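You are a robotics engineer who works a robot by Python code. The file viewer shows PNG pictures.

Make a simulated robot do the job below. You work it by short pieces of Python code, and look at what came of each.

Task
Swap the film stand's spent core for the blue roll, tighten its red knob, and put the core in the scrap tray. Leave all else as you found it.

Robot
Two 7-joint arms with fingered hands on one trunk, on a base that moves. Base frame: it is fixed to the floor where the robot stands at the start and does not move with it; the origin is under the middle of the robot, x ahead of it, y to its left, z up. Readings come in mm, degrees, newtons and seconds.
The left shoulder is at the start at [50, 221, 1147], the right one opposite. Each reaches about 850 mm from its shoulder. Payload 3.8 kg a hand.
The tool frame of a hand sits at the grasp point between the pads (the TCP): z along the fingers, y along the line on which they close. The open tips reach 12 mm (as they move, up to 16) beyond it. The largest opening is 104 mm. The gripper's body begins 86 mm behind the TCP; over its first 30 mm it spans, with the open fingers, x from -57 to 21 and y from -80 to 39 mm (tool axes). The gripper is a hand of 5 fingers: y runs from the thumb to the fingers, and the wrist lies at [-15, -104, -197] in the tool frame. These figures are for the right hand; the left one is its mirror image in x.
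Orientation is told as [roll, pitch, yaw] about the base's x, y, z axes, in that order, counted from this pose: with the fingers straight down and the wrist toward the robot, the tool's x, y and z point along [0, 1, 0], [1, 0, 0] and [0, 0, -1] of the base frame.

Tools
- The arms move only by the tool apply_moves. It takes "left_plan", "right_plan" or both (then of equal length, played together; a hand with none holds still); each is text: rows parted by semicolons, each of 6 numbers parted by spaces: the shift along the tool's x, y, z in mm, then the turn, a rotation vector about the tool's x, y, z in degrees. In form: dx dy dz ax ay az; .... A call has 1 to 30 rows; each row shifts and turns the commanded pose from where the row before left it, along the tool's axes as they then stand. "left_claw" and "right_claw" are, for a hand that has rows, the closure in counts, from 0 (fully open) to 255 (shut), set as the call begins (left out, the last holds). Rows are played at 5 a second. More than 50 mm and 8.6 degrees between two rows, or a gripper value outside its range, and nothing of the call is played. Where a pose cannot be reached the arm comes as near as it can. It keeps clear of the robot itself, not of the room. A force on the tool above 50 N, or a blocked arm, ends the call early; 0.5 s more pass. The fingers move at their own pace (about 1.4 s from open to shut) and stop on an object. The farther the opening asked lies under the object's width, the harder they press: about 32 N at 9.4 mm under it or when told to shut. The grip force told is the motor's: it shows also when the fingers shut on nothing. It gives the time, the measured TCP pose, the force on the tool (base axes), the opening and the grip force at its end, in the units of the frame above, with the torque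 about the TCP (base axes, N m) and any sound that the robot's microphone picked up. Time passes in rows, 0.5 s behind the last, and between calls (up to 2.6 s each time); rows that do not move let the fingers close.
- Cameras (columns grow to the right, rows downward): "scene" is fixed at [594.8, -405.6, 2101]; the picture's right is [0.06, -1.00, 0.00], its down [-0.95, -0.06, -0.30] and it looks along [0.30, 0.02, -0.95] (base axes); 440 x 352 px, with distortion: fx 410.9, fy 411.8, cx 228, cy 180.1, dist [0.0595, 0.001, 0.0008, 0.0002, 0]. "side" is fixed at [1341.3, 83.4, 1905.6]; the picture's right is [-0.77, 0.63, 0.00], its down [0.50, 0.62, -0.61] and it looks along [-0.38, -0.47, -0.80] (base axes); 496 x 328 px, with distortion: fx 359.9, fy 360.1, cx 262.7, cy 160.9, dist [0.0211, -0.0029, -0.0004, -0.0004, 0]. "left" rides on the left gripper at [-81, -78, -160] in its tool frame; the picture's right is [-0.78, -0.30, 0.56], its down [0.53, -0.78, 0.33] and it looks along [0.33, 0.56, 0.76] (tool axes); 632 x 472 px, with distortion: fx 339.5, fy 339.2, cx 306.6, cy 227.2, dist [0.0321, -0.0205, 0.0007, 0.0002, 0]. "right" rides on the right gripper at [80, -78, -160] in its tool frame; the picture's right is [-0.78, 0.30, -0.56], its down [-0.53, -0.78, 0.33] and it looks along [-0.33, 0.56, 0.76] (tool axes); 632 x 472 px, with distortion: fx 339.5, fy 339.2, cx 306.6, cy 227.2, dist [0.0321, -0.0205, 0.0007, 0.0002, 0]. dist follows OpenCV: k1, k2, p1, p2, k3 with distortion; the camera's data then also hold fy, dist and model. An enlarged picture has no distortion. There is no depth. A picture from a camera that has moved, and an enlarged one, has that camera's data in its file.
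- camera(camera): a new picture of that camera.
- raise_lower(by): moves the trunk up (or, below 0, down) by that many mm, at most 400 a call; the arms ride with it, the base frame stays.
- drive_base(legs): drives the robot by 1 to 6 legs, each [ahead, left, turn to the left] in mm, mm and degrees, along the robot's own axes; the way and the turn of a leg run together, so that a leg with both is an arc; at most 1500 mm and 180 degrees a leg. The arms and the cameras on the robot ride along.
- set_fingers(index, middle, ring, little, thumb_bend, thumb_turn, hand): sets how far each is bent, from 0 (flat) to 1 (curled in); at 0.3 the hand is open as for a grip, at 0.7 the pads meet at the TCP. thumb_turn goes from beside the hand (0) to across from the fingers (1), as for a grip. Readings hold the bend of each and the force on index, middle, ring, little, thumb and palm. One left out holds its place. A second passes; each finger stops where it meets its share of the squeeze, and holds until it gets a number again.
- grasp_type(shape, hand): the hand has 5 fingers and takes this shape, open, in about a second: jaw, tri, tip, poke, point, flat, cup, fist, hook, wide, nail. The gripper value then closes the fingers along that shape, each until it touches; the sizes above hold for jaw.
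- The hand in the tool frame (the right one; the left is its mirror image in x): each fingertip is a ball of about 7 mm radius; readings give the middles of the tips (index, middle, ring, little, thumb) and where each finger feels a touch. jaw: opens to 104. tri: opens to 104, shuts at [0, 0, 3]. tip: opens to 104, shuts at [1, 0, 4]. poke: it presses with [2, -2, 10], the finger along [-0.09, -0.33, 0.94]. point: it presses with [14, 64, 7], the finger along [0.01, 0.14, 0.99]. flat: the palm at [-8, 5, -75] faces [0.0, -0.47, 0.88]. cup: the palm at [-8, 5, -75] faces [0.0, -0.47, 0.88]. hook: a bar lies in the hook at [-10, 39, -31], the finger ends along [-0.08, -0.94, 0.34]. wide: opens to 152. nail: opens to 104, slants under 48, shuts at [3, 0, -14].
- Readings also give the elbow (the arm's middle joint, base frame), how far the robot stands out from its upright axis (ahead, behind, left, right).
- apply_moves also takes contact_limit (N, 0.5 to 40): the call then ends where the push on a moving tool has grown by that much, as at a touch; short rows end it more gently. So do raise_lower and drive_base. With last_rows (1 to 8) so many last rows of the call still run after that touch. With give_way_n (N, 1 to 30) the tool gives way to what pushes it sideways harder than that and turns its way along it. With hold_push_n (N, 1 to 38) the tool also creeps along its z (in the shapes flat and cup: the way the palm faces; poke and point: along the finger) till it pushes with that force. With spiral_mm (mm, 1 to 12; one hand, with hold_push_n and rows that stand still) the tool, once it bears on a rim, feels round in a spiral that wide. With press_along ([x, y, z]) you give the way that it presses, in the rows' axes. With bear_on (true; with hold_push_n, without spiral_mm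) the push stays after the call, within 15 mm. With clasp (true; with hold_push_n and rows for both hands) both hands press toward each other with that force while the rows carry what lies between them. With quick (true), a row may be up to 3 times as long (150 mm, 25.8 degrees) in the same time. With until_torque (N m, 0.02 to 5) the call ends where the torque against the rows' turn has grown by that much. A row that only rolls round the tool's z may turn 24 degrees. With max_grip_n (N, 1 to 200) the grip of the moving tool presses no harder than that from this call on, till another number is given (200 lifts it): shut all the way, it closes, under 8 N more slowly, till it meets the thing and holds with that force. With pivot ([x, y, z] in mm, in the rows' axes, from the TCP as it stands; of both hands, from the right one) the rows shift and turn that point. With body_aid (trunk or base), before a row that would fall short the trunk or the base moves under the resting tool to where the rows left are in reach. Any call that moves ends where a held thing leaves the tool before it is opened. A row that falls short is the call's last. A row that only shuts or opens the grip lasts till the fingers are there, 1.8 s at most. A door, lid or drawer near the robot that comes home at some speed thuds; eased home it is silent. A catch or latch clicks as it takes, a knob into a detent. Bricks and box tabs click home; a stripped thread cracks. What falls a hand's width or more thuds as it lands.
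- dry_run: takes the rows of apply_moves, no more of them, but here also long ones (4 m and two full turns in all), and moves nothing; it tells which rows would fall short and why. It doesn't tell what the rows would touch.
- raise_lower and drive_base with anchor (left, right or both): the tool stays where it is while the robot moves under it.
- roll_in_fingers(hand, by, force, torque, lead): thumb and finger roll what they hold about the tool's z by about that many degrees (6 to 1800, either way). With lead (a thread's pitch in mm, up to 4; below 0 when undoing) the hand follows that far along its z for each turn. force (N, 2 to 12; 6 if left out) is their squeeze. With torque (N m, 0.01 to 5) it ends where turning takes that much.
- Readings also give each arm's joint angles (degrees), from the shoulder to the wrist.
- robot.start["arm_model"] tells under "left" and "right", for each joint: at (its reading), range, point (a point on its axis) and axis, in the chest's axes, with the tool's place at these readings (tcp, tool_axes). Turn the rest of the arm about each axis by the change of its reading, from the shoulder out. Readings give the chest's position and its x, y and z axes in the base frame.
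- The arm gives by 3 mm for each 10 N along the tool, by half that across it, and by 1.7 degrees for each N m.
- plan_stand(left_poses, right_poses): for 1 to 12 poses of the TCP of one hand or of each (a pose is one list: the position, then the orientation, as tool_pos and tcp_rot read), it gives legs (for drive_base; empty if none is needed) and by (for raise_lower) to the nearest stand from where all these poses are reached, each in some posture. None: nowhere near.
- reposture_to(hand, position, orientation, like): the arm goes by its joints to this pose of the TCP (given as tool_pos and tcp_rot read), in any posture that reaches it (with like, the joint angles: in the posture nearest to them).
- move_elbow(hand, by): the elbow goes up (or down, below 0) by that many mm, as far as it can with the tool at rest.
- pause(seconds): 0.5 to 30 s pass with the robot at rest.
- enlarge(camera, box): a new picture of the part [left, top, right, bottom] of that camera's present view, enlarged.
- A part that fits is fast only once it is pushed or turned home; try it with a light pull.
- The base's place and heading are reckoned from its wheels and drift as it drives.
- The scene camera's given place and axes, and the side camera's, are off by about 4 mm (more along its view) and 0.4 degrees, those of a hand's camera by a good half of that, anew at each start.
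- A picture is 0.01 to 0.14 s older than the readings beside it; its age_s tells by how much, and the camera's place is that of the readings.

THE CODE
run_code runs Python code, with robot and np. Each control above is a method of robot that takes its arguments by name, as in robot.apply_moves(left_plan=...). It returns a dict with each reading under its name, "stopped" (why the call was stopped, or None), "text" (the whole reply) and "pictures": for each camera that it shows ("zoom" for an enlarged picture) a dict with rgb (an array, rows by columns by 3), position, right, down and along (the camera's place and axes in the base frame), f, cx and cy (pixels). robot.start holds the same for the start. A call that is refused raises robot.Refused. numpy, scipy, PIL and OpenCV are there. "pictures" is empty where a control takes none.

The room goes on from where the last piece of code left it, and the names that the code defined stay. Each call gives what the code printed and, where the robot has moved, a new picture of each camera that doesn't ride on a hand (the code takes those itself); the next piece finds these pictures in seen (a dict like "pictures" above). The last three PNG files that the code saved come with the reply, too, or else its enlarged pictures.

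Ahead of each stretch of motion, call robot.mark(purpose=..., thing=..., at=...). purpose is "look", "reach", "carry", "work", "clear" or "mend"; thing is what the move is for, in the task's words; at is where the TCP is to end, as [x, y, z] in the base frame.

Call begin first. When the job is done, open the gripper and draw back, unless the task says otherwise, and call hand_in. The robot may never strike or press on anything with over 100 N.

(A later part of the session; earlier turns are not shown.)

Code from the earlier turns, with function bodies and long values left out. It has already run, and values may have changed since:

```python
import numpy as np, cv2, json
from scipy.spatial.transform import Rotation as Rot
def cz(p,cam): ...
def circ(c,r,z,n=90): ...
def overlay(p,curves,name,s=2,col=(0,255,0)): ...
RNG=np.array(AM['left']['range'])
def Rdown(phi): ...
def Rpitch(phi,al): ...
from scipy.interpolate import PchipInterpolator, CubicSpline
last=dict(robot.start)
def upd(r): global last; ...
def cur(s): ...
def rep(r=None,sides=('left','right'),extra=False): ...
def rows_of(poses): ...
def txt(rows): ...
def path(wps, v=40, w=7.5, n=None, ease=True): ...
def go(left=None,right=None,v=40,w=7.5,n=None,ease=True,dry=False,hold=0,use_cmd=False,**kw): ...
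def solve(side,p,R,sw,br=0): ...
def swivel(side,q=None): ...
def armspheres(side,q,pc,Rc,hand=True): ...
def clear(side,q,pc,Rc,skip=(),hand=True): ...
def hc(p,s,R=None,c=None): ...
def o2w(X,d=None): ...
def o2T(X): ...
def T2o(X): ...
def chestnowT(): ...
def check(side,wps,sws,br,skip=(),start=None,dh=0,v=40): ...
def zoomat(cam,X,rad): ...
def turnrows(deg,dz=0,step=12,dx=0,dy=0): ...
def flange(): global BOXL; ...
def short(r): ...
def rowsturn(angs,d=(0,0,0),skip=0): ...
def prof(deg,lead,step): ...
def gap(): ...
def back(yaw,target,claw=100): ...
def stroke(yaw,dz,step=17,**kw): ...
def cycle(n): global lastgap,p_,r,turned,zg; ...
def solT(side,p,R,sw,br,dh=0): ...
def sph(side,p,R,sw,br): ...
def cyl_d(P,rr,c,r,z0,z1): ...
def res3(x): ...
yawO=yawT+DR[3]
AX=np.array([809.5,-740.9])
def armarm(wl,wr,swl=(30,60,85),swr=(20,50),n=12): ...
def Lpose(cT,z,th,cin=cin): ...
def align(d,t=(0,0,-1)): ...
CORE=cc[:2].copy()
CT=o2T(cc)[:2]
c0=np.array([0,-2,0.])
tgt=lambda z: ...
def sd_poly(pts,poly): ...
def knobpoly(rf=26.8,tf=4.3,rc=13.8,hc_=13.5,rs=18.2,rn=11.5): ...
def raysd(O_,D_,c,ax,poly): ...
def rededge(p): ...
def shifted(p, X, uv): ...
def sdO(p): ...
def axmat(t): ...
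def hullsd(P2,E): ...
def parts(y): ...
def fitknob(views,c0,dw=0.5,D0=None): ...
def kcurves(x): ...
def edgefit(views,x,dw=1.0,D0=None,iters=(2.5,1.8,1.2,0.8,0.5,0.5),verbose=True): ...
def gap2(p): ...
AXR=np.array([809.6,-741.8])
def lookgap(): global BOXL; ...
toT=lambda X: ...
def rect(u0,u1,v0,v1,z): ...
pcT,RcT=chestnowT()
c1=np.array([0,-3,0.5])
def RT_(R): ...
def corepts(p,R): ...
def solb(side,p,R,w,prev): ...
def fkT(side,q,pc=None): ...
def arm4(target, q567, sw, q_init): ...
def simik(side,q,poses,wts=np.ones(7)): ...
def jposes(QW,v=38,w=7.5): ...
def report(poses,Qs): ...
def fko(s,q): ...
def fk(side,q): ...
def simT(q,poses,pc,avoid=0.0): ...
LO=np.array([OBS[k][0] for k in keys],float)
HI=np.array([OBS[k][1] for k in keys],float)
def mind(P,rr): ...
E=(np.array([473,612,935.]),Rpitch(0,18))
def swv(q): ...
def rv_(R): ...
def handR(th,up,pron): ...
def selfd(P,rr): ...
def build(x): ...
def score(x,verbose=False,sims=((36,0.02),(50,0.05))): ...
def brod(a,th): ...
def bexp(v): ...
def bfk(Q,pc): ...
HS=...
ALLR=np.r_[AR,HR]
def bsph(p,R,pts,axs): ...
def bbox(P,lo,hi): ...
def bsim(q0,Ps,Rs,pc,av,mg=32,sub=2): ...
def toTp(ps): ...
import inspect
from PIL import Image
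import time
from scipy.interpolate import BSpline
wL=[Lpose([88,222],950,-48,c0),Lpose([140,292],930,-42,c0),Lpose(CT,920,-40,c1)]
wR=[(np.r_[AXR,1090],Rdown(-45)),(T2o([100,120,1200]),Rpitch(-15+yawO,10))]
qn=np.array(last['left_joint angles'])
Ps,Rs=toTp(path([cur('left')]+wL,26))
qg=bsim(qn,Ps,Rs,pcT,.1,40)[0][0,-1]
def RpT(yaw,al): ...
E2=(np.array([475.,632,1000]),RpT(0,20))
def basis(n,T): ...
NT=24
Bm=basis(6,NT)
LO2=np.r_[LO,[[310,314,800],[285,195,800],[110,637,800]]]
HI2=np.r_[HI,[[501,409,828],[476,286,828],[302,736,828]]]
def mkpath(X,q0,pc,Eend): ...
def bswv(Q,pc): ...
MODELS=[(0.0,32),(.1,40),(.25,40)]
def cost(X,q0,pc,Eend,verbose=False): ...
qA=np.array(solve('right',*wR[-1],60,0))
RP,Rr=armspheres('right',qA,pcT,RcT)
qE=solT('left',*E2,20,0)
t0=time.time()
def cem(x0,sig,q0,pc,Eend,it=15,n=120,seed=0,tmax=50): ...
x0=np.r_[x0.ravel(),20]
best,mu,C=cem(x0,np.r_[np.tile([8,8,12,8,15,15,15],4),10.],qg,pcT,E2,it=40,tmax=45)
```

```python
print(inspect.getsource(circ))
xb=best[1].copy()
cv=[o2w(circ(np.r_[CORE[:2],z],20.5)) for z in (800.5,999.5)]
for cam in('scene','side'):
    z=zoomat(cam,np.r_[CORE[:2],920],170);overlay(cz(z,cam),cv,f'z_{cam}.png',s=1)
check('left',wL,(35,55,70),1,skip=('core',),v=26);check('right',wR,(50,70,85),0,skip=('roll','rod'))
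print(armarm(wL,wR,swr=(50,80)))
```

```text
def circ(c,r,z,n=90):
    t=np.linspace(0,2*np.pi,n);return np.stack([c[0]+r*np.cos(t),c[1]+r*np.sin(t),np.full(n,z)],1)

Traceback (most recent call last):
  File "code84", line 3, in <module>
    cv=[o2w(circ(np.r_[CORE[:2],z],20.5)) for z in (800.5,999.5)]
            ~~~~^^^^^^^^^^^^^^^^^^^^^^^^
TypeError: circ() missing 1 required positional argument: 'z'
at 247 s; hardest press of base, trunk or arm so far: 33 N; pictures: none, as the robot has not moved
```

```python
cv=[o2w(circ(CORE,20.5,z,40)) for z in (800.5,999.5)]
for cam in('scene','side'):
    z=zoomat(cam,np.r_[CORE[:2],920],170);overlay(cz(z,cam),cv,f'z_{cam}.png',s=2)
check('left',wL,(35,55,70),1,skip=('core',),v=26);check('right',wR,(50,70,85),0,skip=('roll','rod'))
print(armarm(wL,wR,swr=(50,80)))
```

```text
left sw 35 clear (45, 'table', 11) of 11 margin 22 q4min 56 end q [ 24.   5. -60.  56. 112.  82.  25.]
  left sw 55 clear (45, 'table', 11) of 11 margin 12 q4min 56 end q [ 33.   9. -79.  56. 129.  90.  29.]
  left sw 70 clear (46, 'table', 11) of 11 margin 6 q4min 56 end q [ 41.   9. -93.  56. 143.  94.  34.]
  right sw 50 clear (55, 'shelf', 0) of 6 margin 33 q4min 74 end q [ 60.  27. -44. 102.  41. -82.  28.]
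  right sw 70 clear (55, 'shelf', 0) of 6 margin 42 q4min 74 end q [ 75.  36. -64. 102.  52. -71.  38.]
  right sw 85 clear (32, 'shelf2', 6) of 6 margin 42 q4min 74 end q [ 90.  40. -81. 102.  60. -62.  45.]
[70, 82, 103, 127, 151, 168, 183, 197, 212, 220, 221, 209, 203]
at 247 s; hardest press of base, trunk or arm so far: 33 N; pictures: z_scene.png, z_side.png
```

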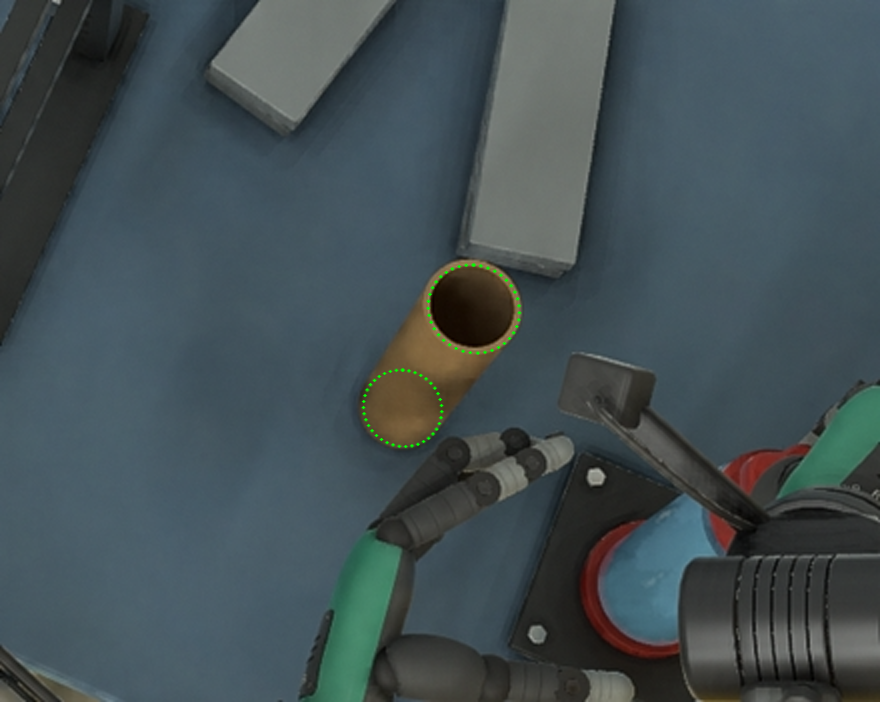

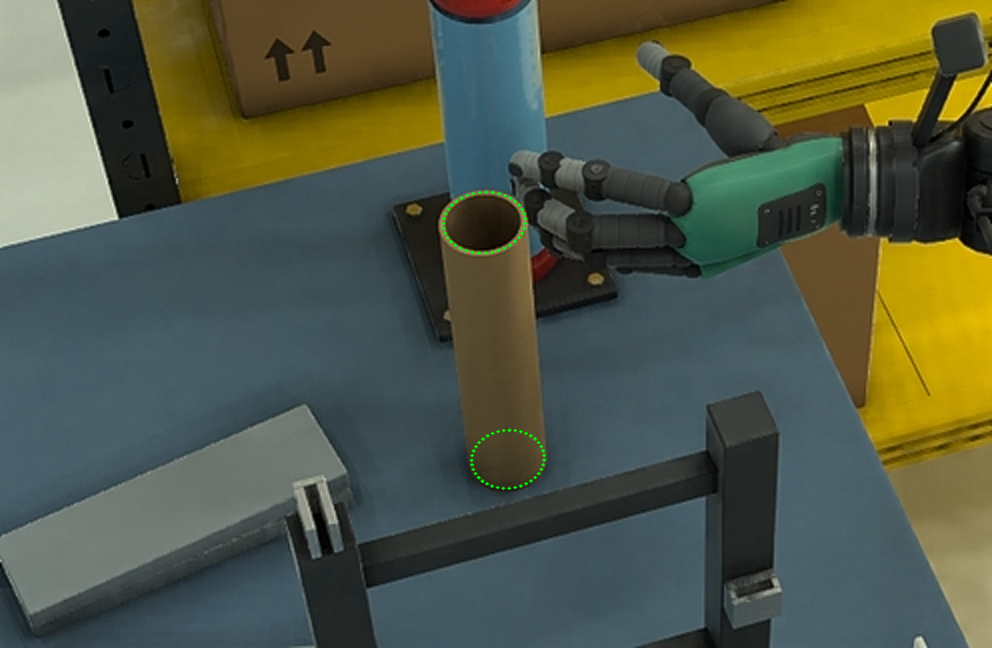

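```python
ps=path([cur('right')]+wR,30,7.5);rows=np.r_[np.zeros((3,6)),rows_of(ps)]
print(robot.dry_run(right_plan=txt(rows))['text'])
robot.mark(purpose='clear',thing='red knob',at=[float(x) for x in wR[-1][0].round(0)])
r=upd(robot.apply_moves(right_plan=txt(rows),right_claw=0));rep(r,('right',));print(o2T(r['right_elbow']).round(0),swivel('right'))
if not r['stopped']:
    robot.mark(purpose='reach',thing='spent core',at=[float(x) for x in wL[-1][0].round(0)])
    r=go(left=wL,v=26);rep(r,('left',));print(o2T(r['left_tool_pos']).round(1),o2T(r['left_elbow']).round(0),swv(np.array(r['left_joint angles'])))
    print(wL[-1][0].round(1))
    pl=robot.camera(camera='left')['pictures']['left']
    overlay(hc(pl,'left'),[circ(CORE,21.5,z,40) for z in (800.5,920,999.5)],'l.png',s=2)
    z=zoomat('scene',np.r_[CORE[:2],920],170);overlay(cz(z,'scene'),cv,'z_scene.png',s=2)
    z=zoomat('side',np.r_[AX[:2],950],200);Image.fromarray(z['rgb']).resize((z['rgb'].shape[1]*2,z['rgb'].shape[0]*2),Image.LANCZOS).save('z_side.png')
```

```text
every row is in reach
right fingertips at the last pose, as now bent (base frame): [[789.0, -706.0, 1200.0], [778.0, -720.0, 1200.0], [737.0, -710.0, 1264.0], [730.0, -720.0, 1268.0], [744.0, -688.0, 1193.0]]
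t 254.5 stopped: None
  right pos [765.5, -702.2, 1200.9] rot [-0.2, -9.9, -37.5] F [-0.3, 0.0, -0.2] M [0.01, 0.0, -0.02] w 95.8 g 0.0
     q [96.5, 39.5, -89.2, 102.4, 61.0, -60.2, 50.3] elb [319.5, -626.5, 1356.2] ff [0.1, 0.0, 0.1, 0.1, 0.0, 0.0]
  * right joints allow a turn about the tool's z of [140.0, -120.0]
  * hardest press of base, trunk or arm so far 33 N
  * stops so far 1
[-342.   34. 1357.] 91
t 257.3 stopped: None
  left pos [899.8, -614.9, 919.2] rot [-90.0, -0.2, 29.1] F [0.5, -0.4, 0.3] M [0.0, 0.01, -0.01] w 96.3 g 0.1
     q [33.7, 8.5, -80.2, 55.3, 130.4, 90.5, 29.5] elb [807.8, -237.6, 1086.6] ff [0.0, 0.1, 0.0, 0.0, 0.0, 0.1]
  * left joints allow a turn about the tool's z of [60.0, -90.0]
  * hardest press of base, trunk or arm so far 33 N
  * stops so far 1
[196.6 251.5 919.6] [ -24.  571. 1087.] 56.21859393169705
[ 902.2 -615.2  920. ]
at 261 s; hardest press of base, trunk or arm so far: 33 N; pictures: scene, side, l.png, z_scene.png, z_side.png
```

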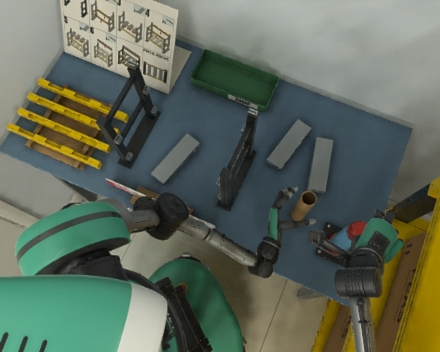

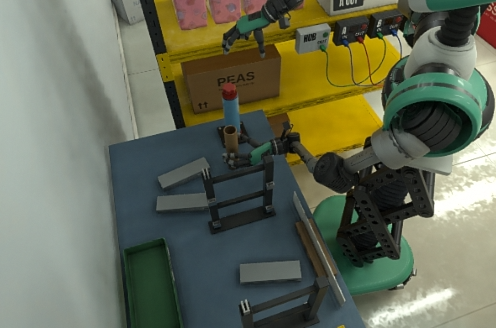

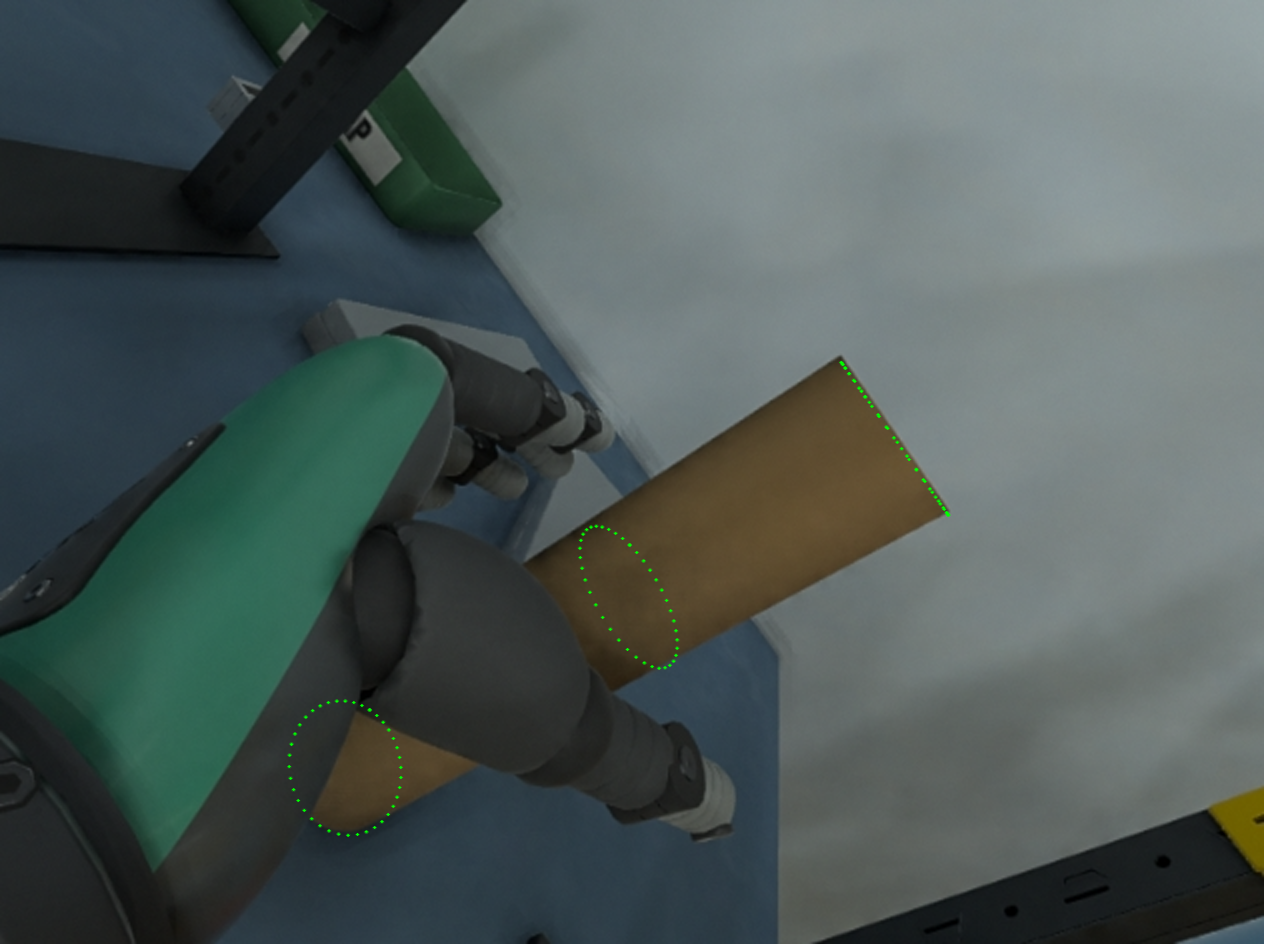

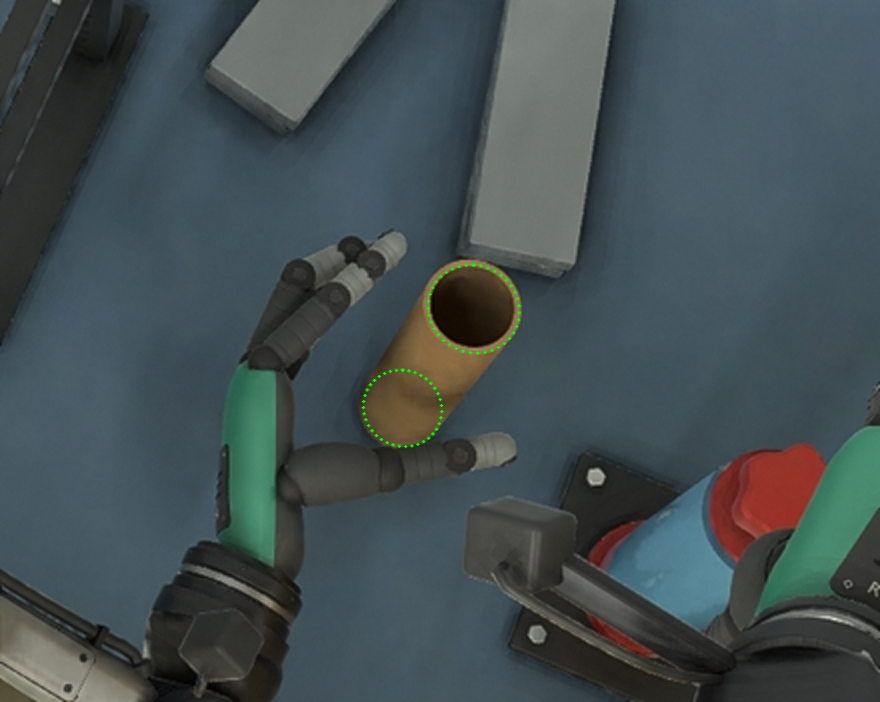

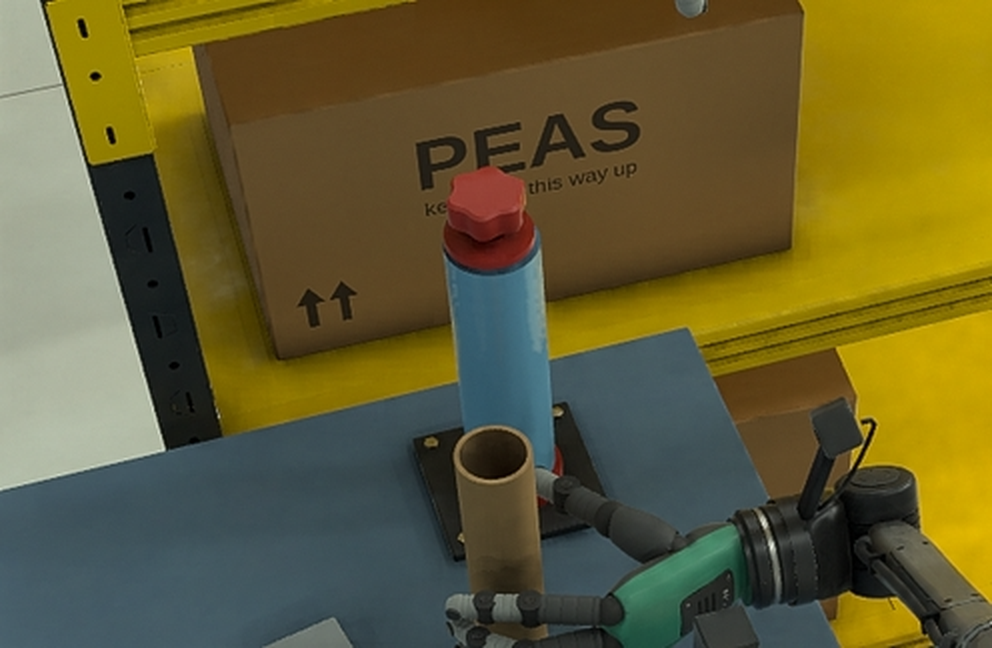

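```python
robot.mark(purpose='reach',thing='spent core',at=[float(x) for x in wL[-1][0].round(0)])
rows=np.r_[[[0,1.5,2,0,0,0]],np.zeros((8,6))]
r=upd(robot.apply_moves(left_plan=txt(rows),left_claw=255,max_grip_n=20));rep(r,('left',));print(r['left_fingertips'],r.get('left_touch'))
pl=robot.camera(camera='left')['pictures']['left']
overlay(hc(pl,'left'),[circ(CORE,21.5,z,40) for z in (800.5,920,999.5)],'l.png',s=2)
print(r['chest position'])
```

```text
t 263.6 stopped: None
  left pos [903.0, -617.7, 919.5] rot [-89.9, -0.2, 29.2] F [0.5, 0.0, -0.2] M [0.04, -0.01, 0.0] w 40.6 g 0.0
     q [33.9, 8.6, -80.0, 55.2, 130.4, 90.2, 29.4] elb [807.6, -235.8, 1087.4] ff [0.0, 0.9, 0.8, 0.0, 1.6, 0.0]
  * left_mean force [-0.23, -0.17, 0.11]
  * left_touch [None, [11.9, 17.7, 3.2], [28.1, 17.7, 0.0], None, [-0.1, -25.5, 3.5]]
  * right_mean force [-0.06, -0.03, 0.04]
  * left joints allow a turn about the tool's z of [50.0, -90.0]
  * hardest press of base, trunk or arm so far 33 N
  * stops so far 1
[[-5.4, 27.9, 4.4], [10.7, 24.0, 4.0], [28.1, 22.5, 1.1], [43.0, 28.4, -12.5], [0.3, -31.8, 3.6]] [None, [11.9, 17.7, 3.2], [28.1, 17.7, 0.0], None, [-0.1, -25.5, 3.5]]
[501.1, -182.8, 1327.9]
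at 264 s; hardest press of base, trunk or arm so far: 33 N; pictures: scene, side, l.png
```

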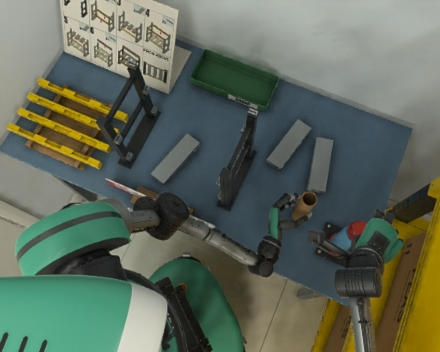

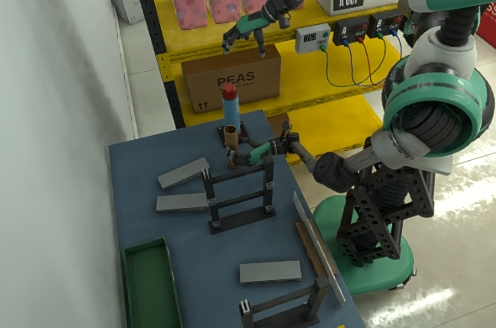

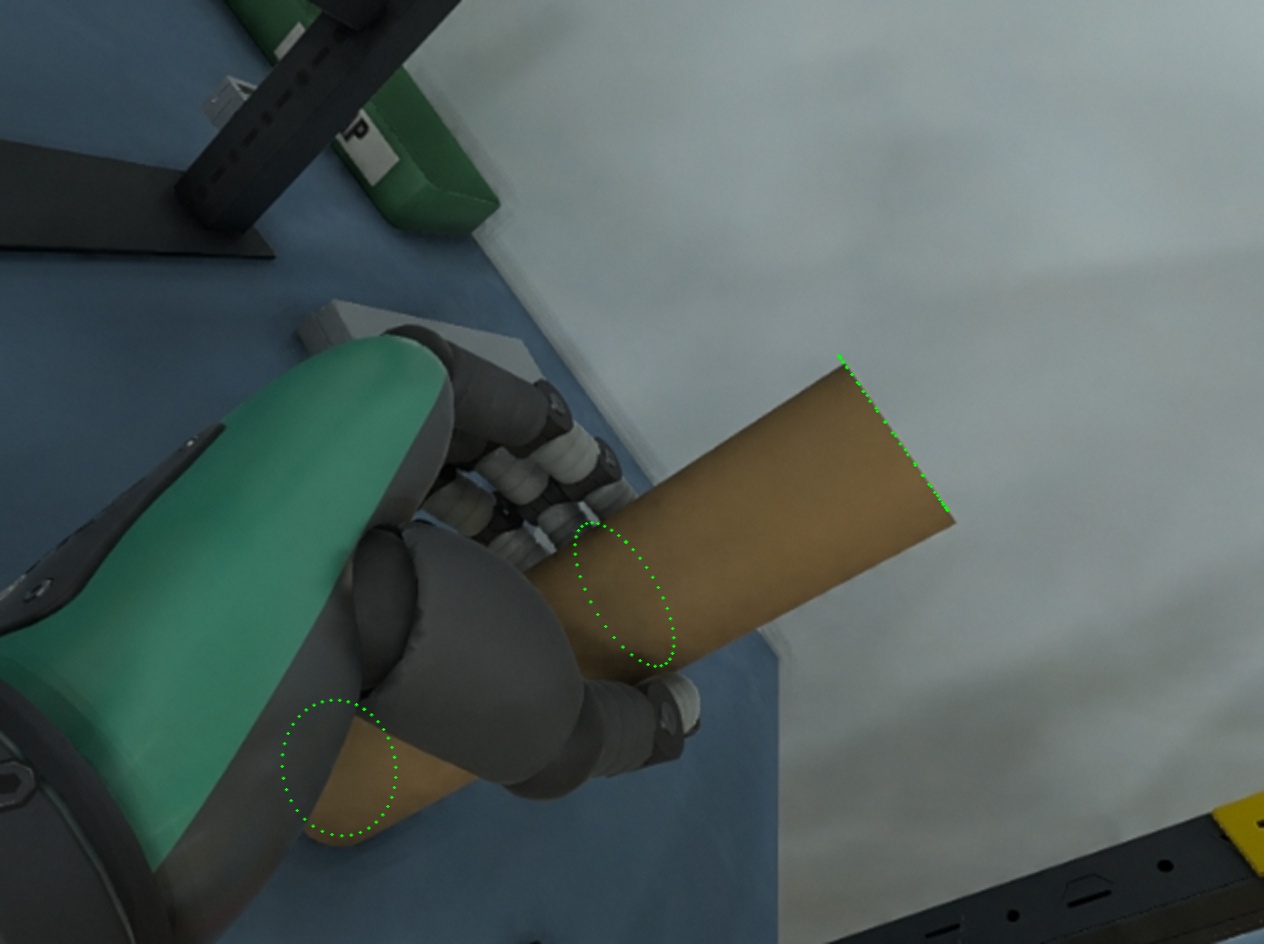

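```python
pcT,RcT=chestnowT();qg=np.array(last['left_joint angles']);RP,Rr=armspheres('right',np.array(last['right_joint angles']),pcT,RcT)
E3=(np.array([480.,610,1080]),RpT(0,22))
MODELS=[(0.0,32),(.3,28),(.12,42)]
b3,mu3,C3=cem(xb,np.r_[np.tile([4,4,6,5,8,8,8],4),10.],qg,pcT,E3,it=60,tmax=100,seed=1)
print(b3[0]);cost(b3[1][None],qg,pcT,E3,True)
Ps,Rs,Qs=mkpath(b3[1][None],qg,pcT,E3);Q,S,er=bsim(qg,Ps,Rs,pcT,0,32,sub=3)
np.set_printoptions(linewidth=200,suppress=True)
for i in range(NT): print(Ps[0,i].round(0),'z',Rs[0,i][:,2].round(2),'x',Rs[0,i][:,0].round(2),Q[0,i].round(0),round(swv(Q[0,i])))
```

```text
68.64318299031271
0.0 32 clear [81. 56. 49. 48. 47. 53. 63. 70. 57. 50. 58. 60. 59. 53. 49. 49. 51. 50. 61. 58. 55. 56. 61. 61.] R 87.0 q [ 17.  38.  12.  89.   8. -60.  30.] sw [56. 59. 63. 66. 70. 73. 77. 80. 82. 81. 78. 82. 84. 79. 73. 65. 56. 51. 48. 46. 43. 39. 35. 33.] err 12.0 marg 25.0
0.3 28 clear [81. 56. 49. 48. 47. 52. 62. 70. 57. 50. 57. 60. 58. 53. 49. 49. 48. 48. 60. 59. 54. 54. 59. 61.] R 87.0 q [ 17.  40.  11.  89.   8. -59.  31.] sw [56. 59. 63. 66. 69. 72. 76. 79. 81. 80. 77. 81. 83. 79. 72. 64. 57. 52. 50. 47. 44. 40. 36. 34.] err 12.0 marg 25.0
0.12 42 clear [81. 56. 49. 49. 46. 51. 61. 68. 57. 49. 56. 63. 56. 53. 49. 49. 49. 49. 61. 58. 55. 55. 60. 61.] R 87.0 q [ 17.  39.  11.  89.   8. -60.  30.] sw [56. 59. 61. 64. 67. 70. 73. 75. 77. 76. 71. 73. 84. 79. 72. 64. 56. 52. 49. 47. 44. 40. 35. 34.] err 12.0 marg 25.0
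len [884.] rot [140.]
[[ 199.  326.  410.  463.  491.  510.  523.  525.  517.  505.  494.  488.]
 [ 252.  175.  145.  155.  196.  248.  292.  327.  365.  425.  499.  574.]
 [ 920. 1044. 1118. 1163. 1185. 1193. 1194. 1191. 1182. 1166. 1138. 1090.]]
[199. 252. 920.] z [ 0.77 -0.64 -0.  ] x [ 0.  0. -1.] [ 34.   9. -80.  55. 130.  90.  29.] 56
[270. 205. 990.] z [ 0.79 -0.62  0.02] x [ 0.05  0.04 -1.  ] [ 44.   5. -77.  47. 133.  85.  23.] 60
[ 326.  175. 1044.] z [ 0.77 -0.64  0.  ] x [ 0.07  0.08 -0.99] [ 52.   3. -75.  41. 136.  76.  18.] 63
[ 372.  155. 1086.] z [ 0.71 -0.7  -0.02] x [ 0.07  0.11 -0.99] [ 58.   4. -74.  36. 137.  65.  15.] 66
[ 410.  145. 1118.] z [ 0.63 -0.78 -0.05] x [ 0.09  0.14 -0.99] [ 63.   7. -74.  35. 138.  53.  14.] 70
[ 441.  145. 1144.] z [ 0.53 -0.85 -0.08] x [ 0.12  0.17 -0.98] [ 67.  12. -75.  34. 138.  41.  14.] 73
[ 463.  155. 1163.] z [ 0.42 -0.9  -0.12] x [ 0.15  0.2  -0.97] [ 69.  17. -77.  35. 135.  30.  16.] 77
[ 479.  173. 1176.] z [ 0.32 -0.93 -0.17] x [ 0.2   0.25 -0.95] [ 72.  22. -79.  36. 130.  21.  20.] 80
[ 491.  196. 1185.] z [ 0.26 -0.94 -0.23] x [ 0.25  0.3  -0.92] [ 73.  27. -79.  38. 119.  13.  28.] 82
[ 501.  222. 1190.] z [ 0.23 -0.93 -0.3 ] x [ 0.3   0.36 -0.89] [ 74.  32. -79.  40. 103.   9.  39.] 83
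[ 510.  248. 1193.] z [ 0.23 -0.91 -0.36] x [ 0.35  0.42 -0.84] [ 76.  36. -82.  42.  89.   8.  51.] 86
[ 517.  272. 1194.] z [ 0.25 -0.88 -0.41] x [ 0.39  0.47 -0.79] [ 77.  40. -86.  44.  84.   8.  54.] 90
[ 523.  292. 1194.] z [ 0.28 -0.85 -0.44] x [ 0.44  0.52 -0.73] [ 77.  43. -85.  47.  84.   8.  49.] 90
[ 525.  311. 1193.] z [ 0.31 -0.83 -0.46] x [ 0.47  0.56 -0.68] [ 75.  46. -81.  50.  88.   7.  39.] 87
[ 525.  327. 1191.] z [ 0.35 -0.81 -0.47] x [ 0.5   0.59 -0.64] [ 72.  48. -77.  54.  94.   8.  27.] 85
[ 522.  344. 1188.] z [ 0.38 -0.8  -0.47] x [ 0.51  0.6  -0.61] [ 70.  52. -77.  58. 100.  10.  19.] 86
[ 517.  365. 1182.] z [ 0.4  -0.79 -0.46] x [ 0.52  0.62 -0.59] [ 68.  56. -77.  62. 104.  13.  14.] 88
[ 511.  392. 1175.] z [ 0.43 -0.78 -0.46] x [ 0.51  0.63 -0.58] [ 66.  60. -77.  68. 107.  16.  11.] 90
[ 505.  425. 1166.] z [ 0.46 -0.75 -0.48] x [ 0.5   0.66 -0.56] [ 64.  66. -78.  73. 111.  18.   7.] 93
[ 499.  461. 1155.] z [ 0.49 -0.7  -0.52] x [ 0.48  0.71 -0.51] [ 63.  71. -80.  77. 116.  19.   1.] 96
[ 494.  499. 1138.] z [ 0.51 -0.62 -0.6 ] x [ 0.44  0.79 -0.44] [ 64.  77. -83.  82. 127.  19. -12.] 99
[ 491.  537. 1115.] z [ 0.52 -0.48 -0.71] x [ 0.35  0.88 -0.33] [ 70.  80. -90.  85. 152.  19. -39.] 102
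[ 488.  574. 1090.] z [ 0.48 -0.27 -0.84] x [ 0.22  0.96 -0.18] [  82.   82. -102.   89.  160.   26.  -77.] 103
[ 480.  610. 1080.] z [ 0.37 -0.   -0.93] x [-0.  1. -0.] [  87.   80. -104.   98.  160.   54.  -94.] 100
at 264 s; hardest press of base, trunk or arm so far: 33 N; pictures: none, as the robot has not moved
```

```python
NT=26;Bm=basis(6,NT)
def cost(X,q0,pc,Eend,verbose=False):
    Ps,Rs,Qs=mkpath(X,q0,pc,Eend);c=np.zeros(len(X))
    dp=np.linalg.norm(np.diff(Ps,axis=1),axis=2);tr=np.einsum('ntij,ntij->nt',Rs[:,1:],Rs[:,:-1]);da=np.degrees(np.arccos(np.clip((tr-1)/2,-1,1)))
    c+=dp.sum(1)/40+da.sum(1)/7.5
    c+=np.linalg.norm(np.diff(Ps,2,axis=1),axis=2).sum(1)/30
    cb=(Ps+np.einsum('ntij,j->nti',Rs,[120,-3,0]))
    z0=cb[:,:1,2];c+=np.maximum(0,z0+np.minimum(np.linalg.norm(cb[:,:,:2]-cb[:,:1,:2],axis=2)*.9,60)-cb[:,:,2]).sum(1)*.5
    for av,mg,sub in MODELS:
        Q,S,er=bsim(q0,Ps,Rs,pc,av,mg,sub=sub)
        d=(bbox(S[:,:,:,None],LO2[:8],HI2[:8])-ALLR[:,None]);dm=d.min(axis=(2,3))
        dR=(np.linalg.norm(S[:,:14:2,10:,None]-RP[None,None,None,18:],axis=-1)-ALLR[10:,None]-Rr[18:]).min(axis=(2,3))
        sw=bswv(Q[:,-1],pc);m=np.minimum(Q-RNG[:,0],RNG[:,1]-Q).min(2)
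        sing=np.degrees(np.sqrt(np.sin(np.radians(Q[:,:,5]))**2+(np.cos(np.radians(Q[:,:,4]))*np.sin(np.radians(Q[:,:,3]))*.7)**2))
        c+=(np.maximum(0,50-dm)**2).sum(1)/300+(np.maximum(0,40-dR)**2).sum(1)/300+np.maximum(0,np.abs(Q[:,-1,4])-30)*.3+np.maximum(0,sw-SWM)*.2+(np.maximum(0,25-m)).sum(1)*.2+np.maximum(0,er-6).sum(1)*.1
        c+=np.maximum(0,22-sing).sum(1)*.15+np.abs(np.diff(Q,axis=1)).sum((1,2))/100
        if verbose: print(av,mg,'clear',dm[0].round(0),'R',dR[0].min().round(0),'q',Q[0,-1].round(0),'sw',bswv(Q[0],pc).round(0),'err',er[0].max().round(0),'marg',m[0].min().round(0),'sing',sing[0].min().round(0))
    if verbose:
        print('len',dp.sum(1).round(0),'rot',da.sum(1).round(0))
        for i in range(0,NT,2): print(Ps[0,i].round(0),'z',Rs[0,i][:,2].round(2),'x',Rs[0,i][:,0].round(2),Q[0,i].round(0))
    return c
SWM=45;MODELS=[(0.0,32,2)]
qE=solT('left',*E3,30,0)
x0=np.array([qg+(qE-qg)*t for t in(.1,.35,.65,.9)]);x0[:,0]+=[10,25,25,10];x0[:,4]=[115,70,15,5];x0[:,5]=[80,50,20,-30];x0[:,6]=[30,50,60,40]
x0=np.r_[x0.ravel(),30]
b4,mu4,C4=cem(x0,np.r_[np.tile([8,8,12,8,15,15,15],4),10.],qg,pcT,E3,it=150,n=150,tmax=110,seed=2)
print(b4[0]);MODELS=[(.3,28,3),(.08,42,2),(0.0,32,4)];cost(b4[1][None],qg,pcT,E3,True)
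```

```text
121.74320910858329
0.3 28 clear [88. 75. 70. 57. 56. 50. 47. 47. 47. 50. 59. 66. 73. 54. 44. 48. 46. 49. 47. 50. 65. 80. 80. 74. 56. 29.] R 63.0 q [ 76.  80. -91.  97. 160.  55. -97.] sw [ 56.  58.  59.  60.  61.  62.  63.  64.  66.  68.  71.  74.  77.  80.  82.  84.  86.  89.  91.  94.  97. 100. 102. 103. 102.  98.] err 113.0 marg 4.0 sing 26.0
0.08 42 clear [88. 75. 70. 57. 56. 51. 48. 46. 44. 46. 54. 62. 71. 54. 44. 47. 47. 49. 48. 51. 65. 80. 80. 75. 55. 23.] R 63.0 q [  69.   79.  -84.   97.  160.   56. -100.] sw [ 56.  57.  57.  58.  58.  58.  59.  60.  61.  63.  65.  68.  71.  74.  76.  79.  81.  83.  86.  90.  94.  97. 100. 101. 100.  96.] err 110.0 marg 4.0 sing 23.0
0.0 32 clear [88. 75. 70. 57. 56. 50. 48. 47. 48. 52. 61. 68. 73. 54. 44. 48. 46. 49. 46. 50. 65. 80. 80. 74. 56. 31.] R 63.0 q [ 78.  80. -94.  98. 160.  54. -96.] sw [ 56.  58.  59.  60.  61.  62.  64.  65.  68.  70.  73.  76.  79.  82.  85.  87.  89.  91.  93.  96.  98. 101. 103. 104. 102.  98.] err 115.0 marg 4.0 sing 27.0
len [903.] rot [120.]
[199. 252. 920.] z [ 0.77 -0.64 -0.  ] x [ 0.  0. -1.] [ 34.   9. -80.  55. 130.  90.  29.]
[250. 222. 983.] z [ 0.77 -0.64  0.  ] x [ 0.03  0.03 -1.  ] [ 41.  10. -77.  57. 133.  87.  21.]
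[ 298.  194. 1050.] z [ 0.78 -0.62  0.02] x [ 0.06  0.06 -1.  ] [ 49.   9. -74.  55. 136.  84.  15.]
[ 348.  178. 1110.] z [ 0.78 -0.62  0.02] x [ 0.1   0.09 -0.99] [ 56.   9. -72.  50. 138.  78.  10.]
[ 404.  180. 1153.] z [ 0.75 -0.66  0.  ] x [ 0.14  0.16 -0.98] [ 62.  11. -72.  45. 139.  68.   6.]
[ 462.  197. 1191.] z [ 0.69 -0.73 -0.04] x [ 0.22  0.25 -0.94] [ 67.  18. -74.  44. 138.  55.   4.]
[ 506.  231. 1227.] z [ 0.59 -0.8  -0.09] x [ 0.33  0.34 -0.88] [ 71.  28. -77.  45. 134.  40.   5.]
[ 529.  279. 1246.] z [ 0.5  -0.85 -0.17] x [ 0.43  0.41 -0.81] [ 74.  38. -80.  50. 124.  29.  11.]
[ 532.  333. 1241.] z [ 0.46 -0.85 -0.24] x [ 0.48  0.47 -0.74] [ 74.  49. -82.  57. 114.  23.  18.]
[ 523.  396. 1217.] z [ 0.5  -0.83 -0.26] x [ 0.49  0.52 -0.7 ] [ 70.  59. -83.  67. 113.  28.  18.]
[ 504.  464. 1191.] z [ 0.58 -0.77 -0.28] x [ 0.48  0.59 -0.65] [ 65.  70. -85.  77. 115.  36.  13.]
[ 490.  521. 1156.] z [ 0.63 -0.64 -0.43] x [ 0.41  0.75 -0.51] [ 64.  79. -87.  86. 123.  36.  -2.]
[ 494.  576. 1102.] z [ 0.57 -0.29 -0.77] x [ 0.16  0.96 -0.24] [ 72.  82. -92.  90. 160.  31. -60.]
at 264 s; hardest press of base, trunk or arm so far: 33 N; pictures: none, as the robot has not moved
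```

```python
from scipy.optimize import least_squares
NC=8;NS=41;B2=basis(NC,NS)
def qends(Eend):
    S_=np.arange(-20,121,5.);return PchipInterpolator(S_,np.array([solT('left',Eend[0],Eend[1],s,0) for s in S_]))
def jpath(X,q0,fe):
    n=len(X);C=np.concatenate([np.tile(q0,(n,1,1)),X[:,:-1].reshape(n,NC-2,7),fe(X[:,-1])[:,None]],1)
    return np.einsum('tk,nkj->ntj',B2,C)
def resid(X,q0,fe,pc,W):
    n=len(X);Qs=jpath(X,q0,fe);p,R,pts,axs=bfk(Qs.reshape(-1,7),pc);S=bsph(p,R,pts,axs).reshape(n,NS,-1,3)
    Qm=(Qs[:,1:]+Qs[:,:-1])/2;pm,Rm,ptm,axm=bfk(Qm.reshape(-1,7),pc)
    J=np.concatenate([np.cross(axm,pm[:,None]-ptm)/300,axm],2).transpose(0,2,1)
    nv=np.stack([(-1)**j*np.linalg.det(np.delete(J,j,2)) for j in range(7)],1);man=np.linalg.norm(nv,axis=1);nv=(nv/man[:,None]).reshape(n,NS-1,7)
    dq=np.diff(Qs,axis=1);P=p.reshape(n,NS,3);R=R.reshape(n,NS,3,3)
    d=(bbox(S[:,:,:,None],LO2[:8],HI2[:8])-ALLR[:,None]).min(3)
    dR=(np.linalg.norm(S[:,:,10:,None]-RP[None,None,None,18:],axis=-1)-ALLR[10:,None]-Rr[18:]).min(axis=(2,3))
    sing=np.degrees(np.sqrt(np.sin(np.radians(Qs[:,:,5]))**2+(np.cos(np.radians(Qs[:,:,4]))*np.sin(np.radians(Qs[:,:,3])))**2))
    m=np.minimum(Qs-RNG[:,0],RNG[:,1]-Qs)
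    cb=P+np.einsum('ntij,j->nti',R,[120,-3,0]);lift=np.maximum(0,cb[:,:1,2]+np.minimum(np.linalg.norm(cb[:,:,:2]-cb[:,:1,:2],axis=2)*1.2,60)-cb[:,:,2])
    dP=np.diff(P,axis=1);dRm=np.diff(R,axis=1)
    out=[(nv*dq).sum(2)*W['null'],np.maximum(0,W['clr']-d)*.1,np.maximum(0,50-dR)*.1,np.maximum(0,W['sing']-sing)*.4,np.maximum(0,30-m)*.3,lift*.3,
         dP/40*W['len'],dRm*57.3/1.414/7.5*W['rot'],np.diff(dP,axis=1)/40*4,np.diff(dRm,axis=1)*57.3/1.414/7.5*4,dq/8*.7,np.maximum(0,X[:,-1:]-W['sw'])*.2]
    return np.concatenate([o.reshape(n,-1) for o in out],1)
def optim(x0,q0,Eend,pc,W,nf=60):
    fe=qends(Eend)
    def f(x): return resid(x[None],q0,fe,pc,W)[0]
    def jac(x):
        X=np.r_[[x],x+np.eye(len(x))*1e-3];r=resid(X,q0,fe,pc,W);return ((r[1:]-r[0])/1e-3).T
    s=least_squares(f,x0,jac,max_nfev=nf,x_scale=10);return s.x,s.cost,fe
def show(x,q0,fe,pc,every=4):
    Qs=jpath(x[None],q0,fe)[0];P,R,_,_=bfk(Qs,pc);sw=bswv(Qs,pc)
    for i in range(0,NS,every): print(P[i].round(0),'j7',(R[i]@[0,.6,.8]).round(2),'x',R[i][:,0].round(2),Qs[i].round(0),round(sw[i]))
    print('len',np.linalg.norm(np.diff(P,axis=0),axis=1).sum().round(0),'rot',np.degrees((Rot.from_matrix(R[:-1]).inv()*Rot.from_matrix(R[1:])).magnitude()).sum().round(0))
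    for av,mg,sub in [(0,32,1),(0,32,3),(.3,28,2),(.06,42,2)]:
        Q,S,er=bsim(q0,P[None],R[None],pc,av,mg,sub);dm=(bbox(S[:,:,:,None],LO2[:8],HI2[:8])-ALLR[:,None]).min(axis=(2,3))
        print('  sim',av,mg,sub,Q[0,-1].round(0),'sw',bswv(Q[0,-1:],pc).round(0),'clear',dm.min().round(0),'err',er.max().round(0))
    return P,R,Qs
W0=dict(null=3,clr=50,sing=22,len=1.5,rot=1.5,sw=50)
qE=solT('left',*E3,40,0);sols={}
for name,q5s,q6s,q7s in [('over',[130,115,80,35,10,5],[85,60,35,22,0,-40],[25,20,30,50,50,40]),('under',[132,140,145,130,80,30],[80,50,10,-25,-35,-50],[25,10,-10,-20,0,30])]:
    x0=np.array([qg+(qE-qg)*t for t in(.06,.2,.4,.6,.8,.94)]);x0[:,0]+=[6,18,28,28,18,6];x0[:,4]=q5s;x0[:,5]=q6s;x0[:,6]=q7s
    t0=time.time();x,c,fe=optim(np.r_[x0.ravel(),40],qg,E3,pcT,W0,100);print(name,c,time.time()-t0);show(x,qg,fe,pcT);sols[name]=x
```

```text
over 64.99116506603087 5.045761823654175
[199. 252. 920.] j7 [ 1.   -0.05  0.  ] x [ 0.  0. -1.] [ 34.   9. -80.  55. 130.  90.  29.] 56
[ 254.  173. 1093.] j7 [ 0.96 -0.25  0.09] x [ 0.07 -0.06 -1.  ] [ 48.  18. -76.  74. 134.  80.  14.] 63
[ 293.  134. 1218.] j7 [ 0.85 -0.46  0.25] x [ 0.22 -0.12 -0.97] [ 60.  24. -75.  76. 133.  62.  15.] 70
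[ 344.  171. 1284.] j7 [ 0.65 -0.64  0.41] x [ 0.39 -0.18 -0.9 ] [ 67.  37. -78.  74. 115.  43.  35.] 80
[ 392.  240. 1276.] j7 [ 0.52 -0.8   0.28] x [ 0.48  0.01 -0.87] [ 75.  51. -86.  73.  91.  27.  58.] 90
[ 427.  298. 1252.] j7 [ 0.54 -0.84  0.05] x [ 0.57  0.32 -0.75] [ 86.  59. -96.  74.  73.  14.  66.] 96
[ 458.  343. 1230.] j7 [ 0.61 -0.79 -0.06] x [ 0.65  0.55 -0.53] [ 87.  63. -96.  74.  66.   6.  57.] 96
[ 497.  392. 1190.] j7 [ 0.7  -0.71 -0.08] x [ 0.65  0.69 -0.33] [ 70.  64. -76.  70.  67.   3.  36.] 88
[ 519.  461. 1131.] j7 [ 0.79 -0.6  -0.12] x [ 0.57  0.79 -0.22] [ 43.  62. -44.  69.  61.  -2.  22.] 76
[ 515.  541. 1093.] j7 [ 0.86 -0.43 -0.26] x [ 0.4   0.9  -0.17] [ 20.  58. -13.  76.  39. -18.  31.] 63
[ 480.  610. 1080.] j7 [ 0.86  0.   -0.52] x [-0.  1. -0.] [ 15.  56.  -3.  89.  16. -56.  48.] 57
len 988.0 rot 174.0
  sim 0 32 1 [ 15.  52.   1.  89.  14. -57.  43.] sw [51.] clear 39.0 err 5.0
  sim 0 32 3 [ 15.  54.  -1.  89.  15. -57.  46.] sw [54.] clear 39.0 err 0.0
  sim 0.3 28 2 [ 15.  54.  -1.  89.  15. -57.  46.] sw [54.] clear 39.0 err 1.0
  sim 0.06 42 2 [ 16.  58.  -5.  89.  17. -56.  50.] sw [59.] clear 38.0 err 1.0
under 66.69321773347193 9.58372163772583
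[199. 252. 920.] j7 [ 1.   -0.05  0.  ] x [ 0.  0. -1.] [ 34.   9. -80.  55. 130.  90.  29.] 56
[ 300.  168. 1029.] j7 [ 0.98 -0.18  0.06] x [ 0.07  0.07 -0.99] [ 49.   8. -77.  49. 134.  74.  19.] 65
[ 412.  126. 1120.] j7 [ 0.91 -0.4   0.04] x [ 0.09  0.1  -0.99] [ 65.   8. -77.  32. 135.  43.  21.] 74
[ 483.  187. 1212.] j7 [ 0.79 -0.62  0.03] x [ 0.11  0.09 -0.99] [ 73.  27. -78.  42. 130.  18.  29.] 80
[ 476.  299. 1224.] j7 [ 0.68 -0.73 -0.03] x [ 0.09  0.13 -0.99] [ 67.  52. -69.  65. 121.   4.  36.] 80
[ 447.  394. 1204.] j7 [ 0.68 -0.73 -0.06] x [ 0.12  0.19 -0.97] [ 42.  66. -45.  82. 114.   0.  36.] 78
[ 442.  473. 1188.] j7 [ 0.72 -0.69 -0.12] x [ 0.19  0.36 -0.91] [ 18.  74. -23.  88. 112.  -2.  30.] 82
[ 448.  533. 1174.] j7 [ 0.7  -0.64 -0.31] x [ 0.21  0.6  -0.77] [ 11.  85. -18.  87. 113. -12.  25.] 91
[ 449.  588. 1163.] j7 [ 0.68 -0.52 -0.52] x [ 0.2   0.81 -0.56] [ 10.  93. -18.  86. 103. -23.  29.] 98
[ 452.  611. 1138.] j7 [ 0.73 -0.34 -0.59] x [ 0.2   0.94 -0.28] [  6.  91. -13.  90.  71. -32.  46.] 95
[ 480.  610. 1080.] j7 [ 0.86  0.   -0.52] x [-0.  1. -0.] [ 20.  68. -19.  89.  21. -53.  60.] 73
len 984.0 rot 138.0
  sim 0 32 1 [ 19.  66. -16.  89.  20. -54.  58.] sw [70.] clear 40.0 err 6.0
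  sim 0 32 3 [ 19.  67. -17.  89.  21. -53.  59.] sw [72.] clear 42.0 err 1.0
  sim 0.3 28 2 [ 19.  67. -17.  89.  21. -53.  59.] sw [72.] clear 41.0 err 1.0
  sim 0.06 42 2 [ 23.  70. -23.  89.  22. -52.  63.] sw [76.] clear 41.0 err 1.0
at 264 s; hardest press of base, trunk or arm so far: 33 N; pictures: none, as the robot has not moved
```

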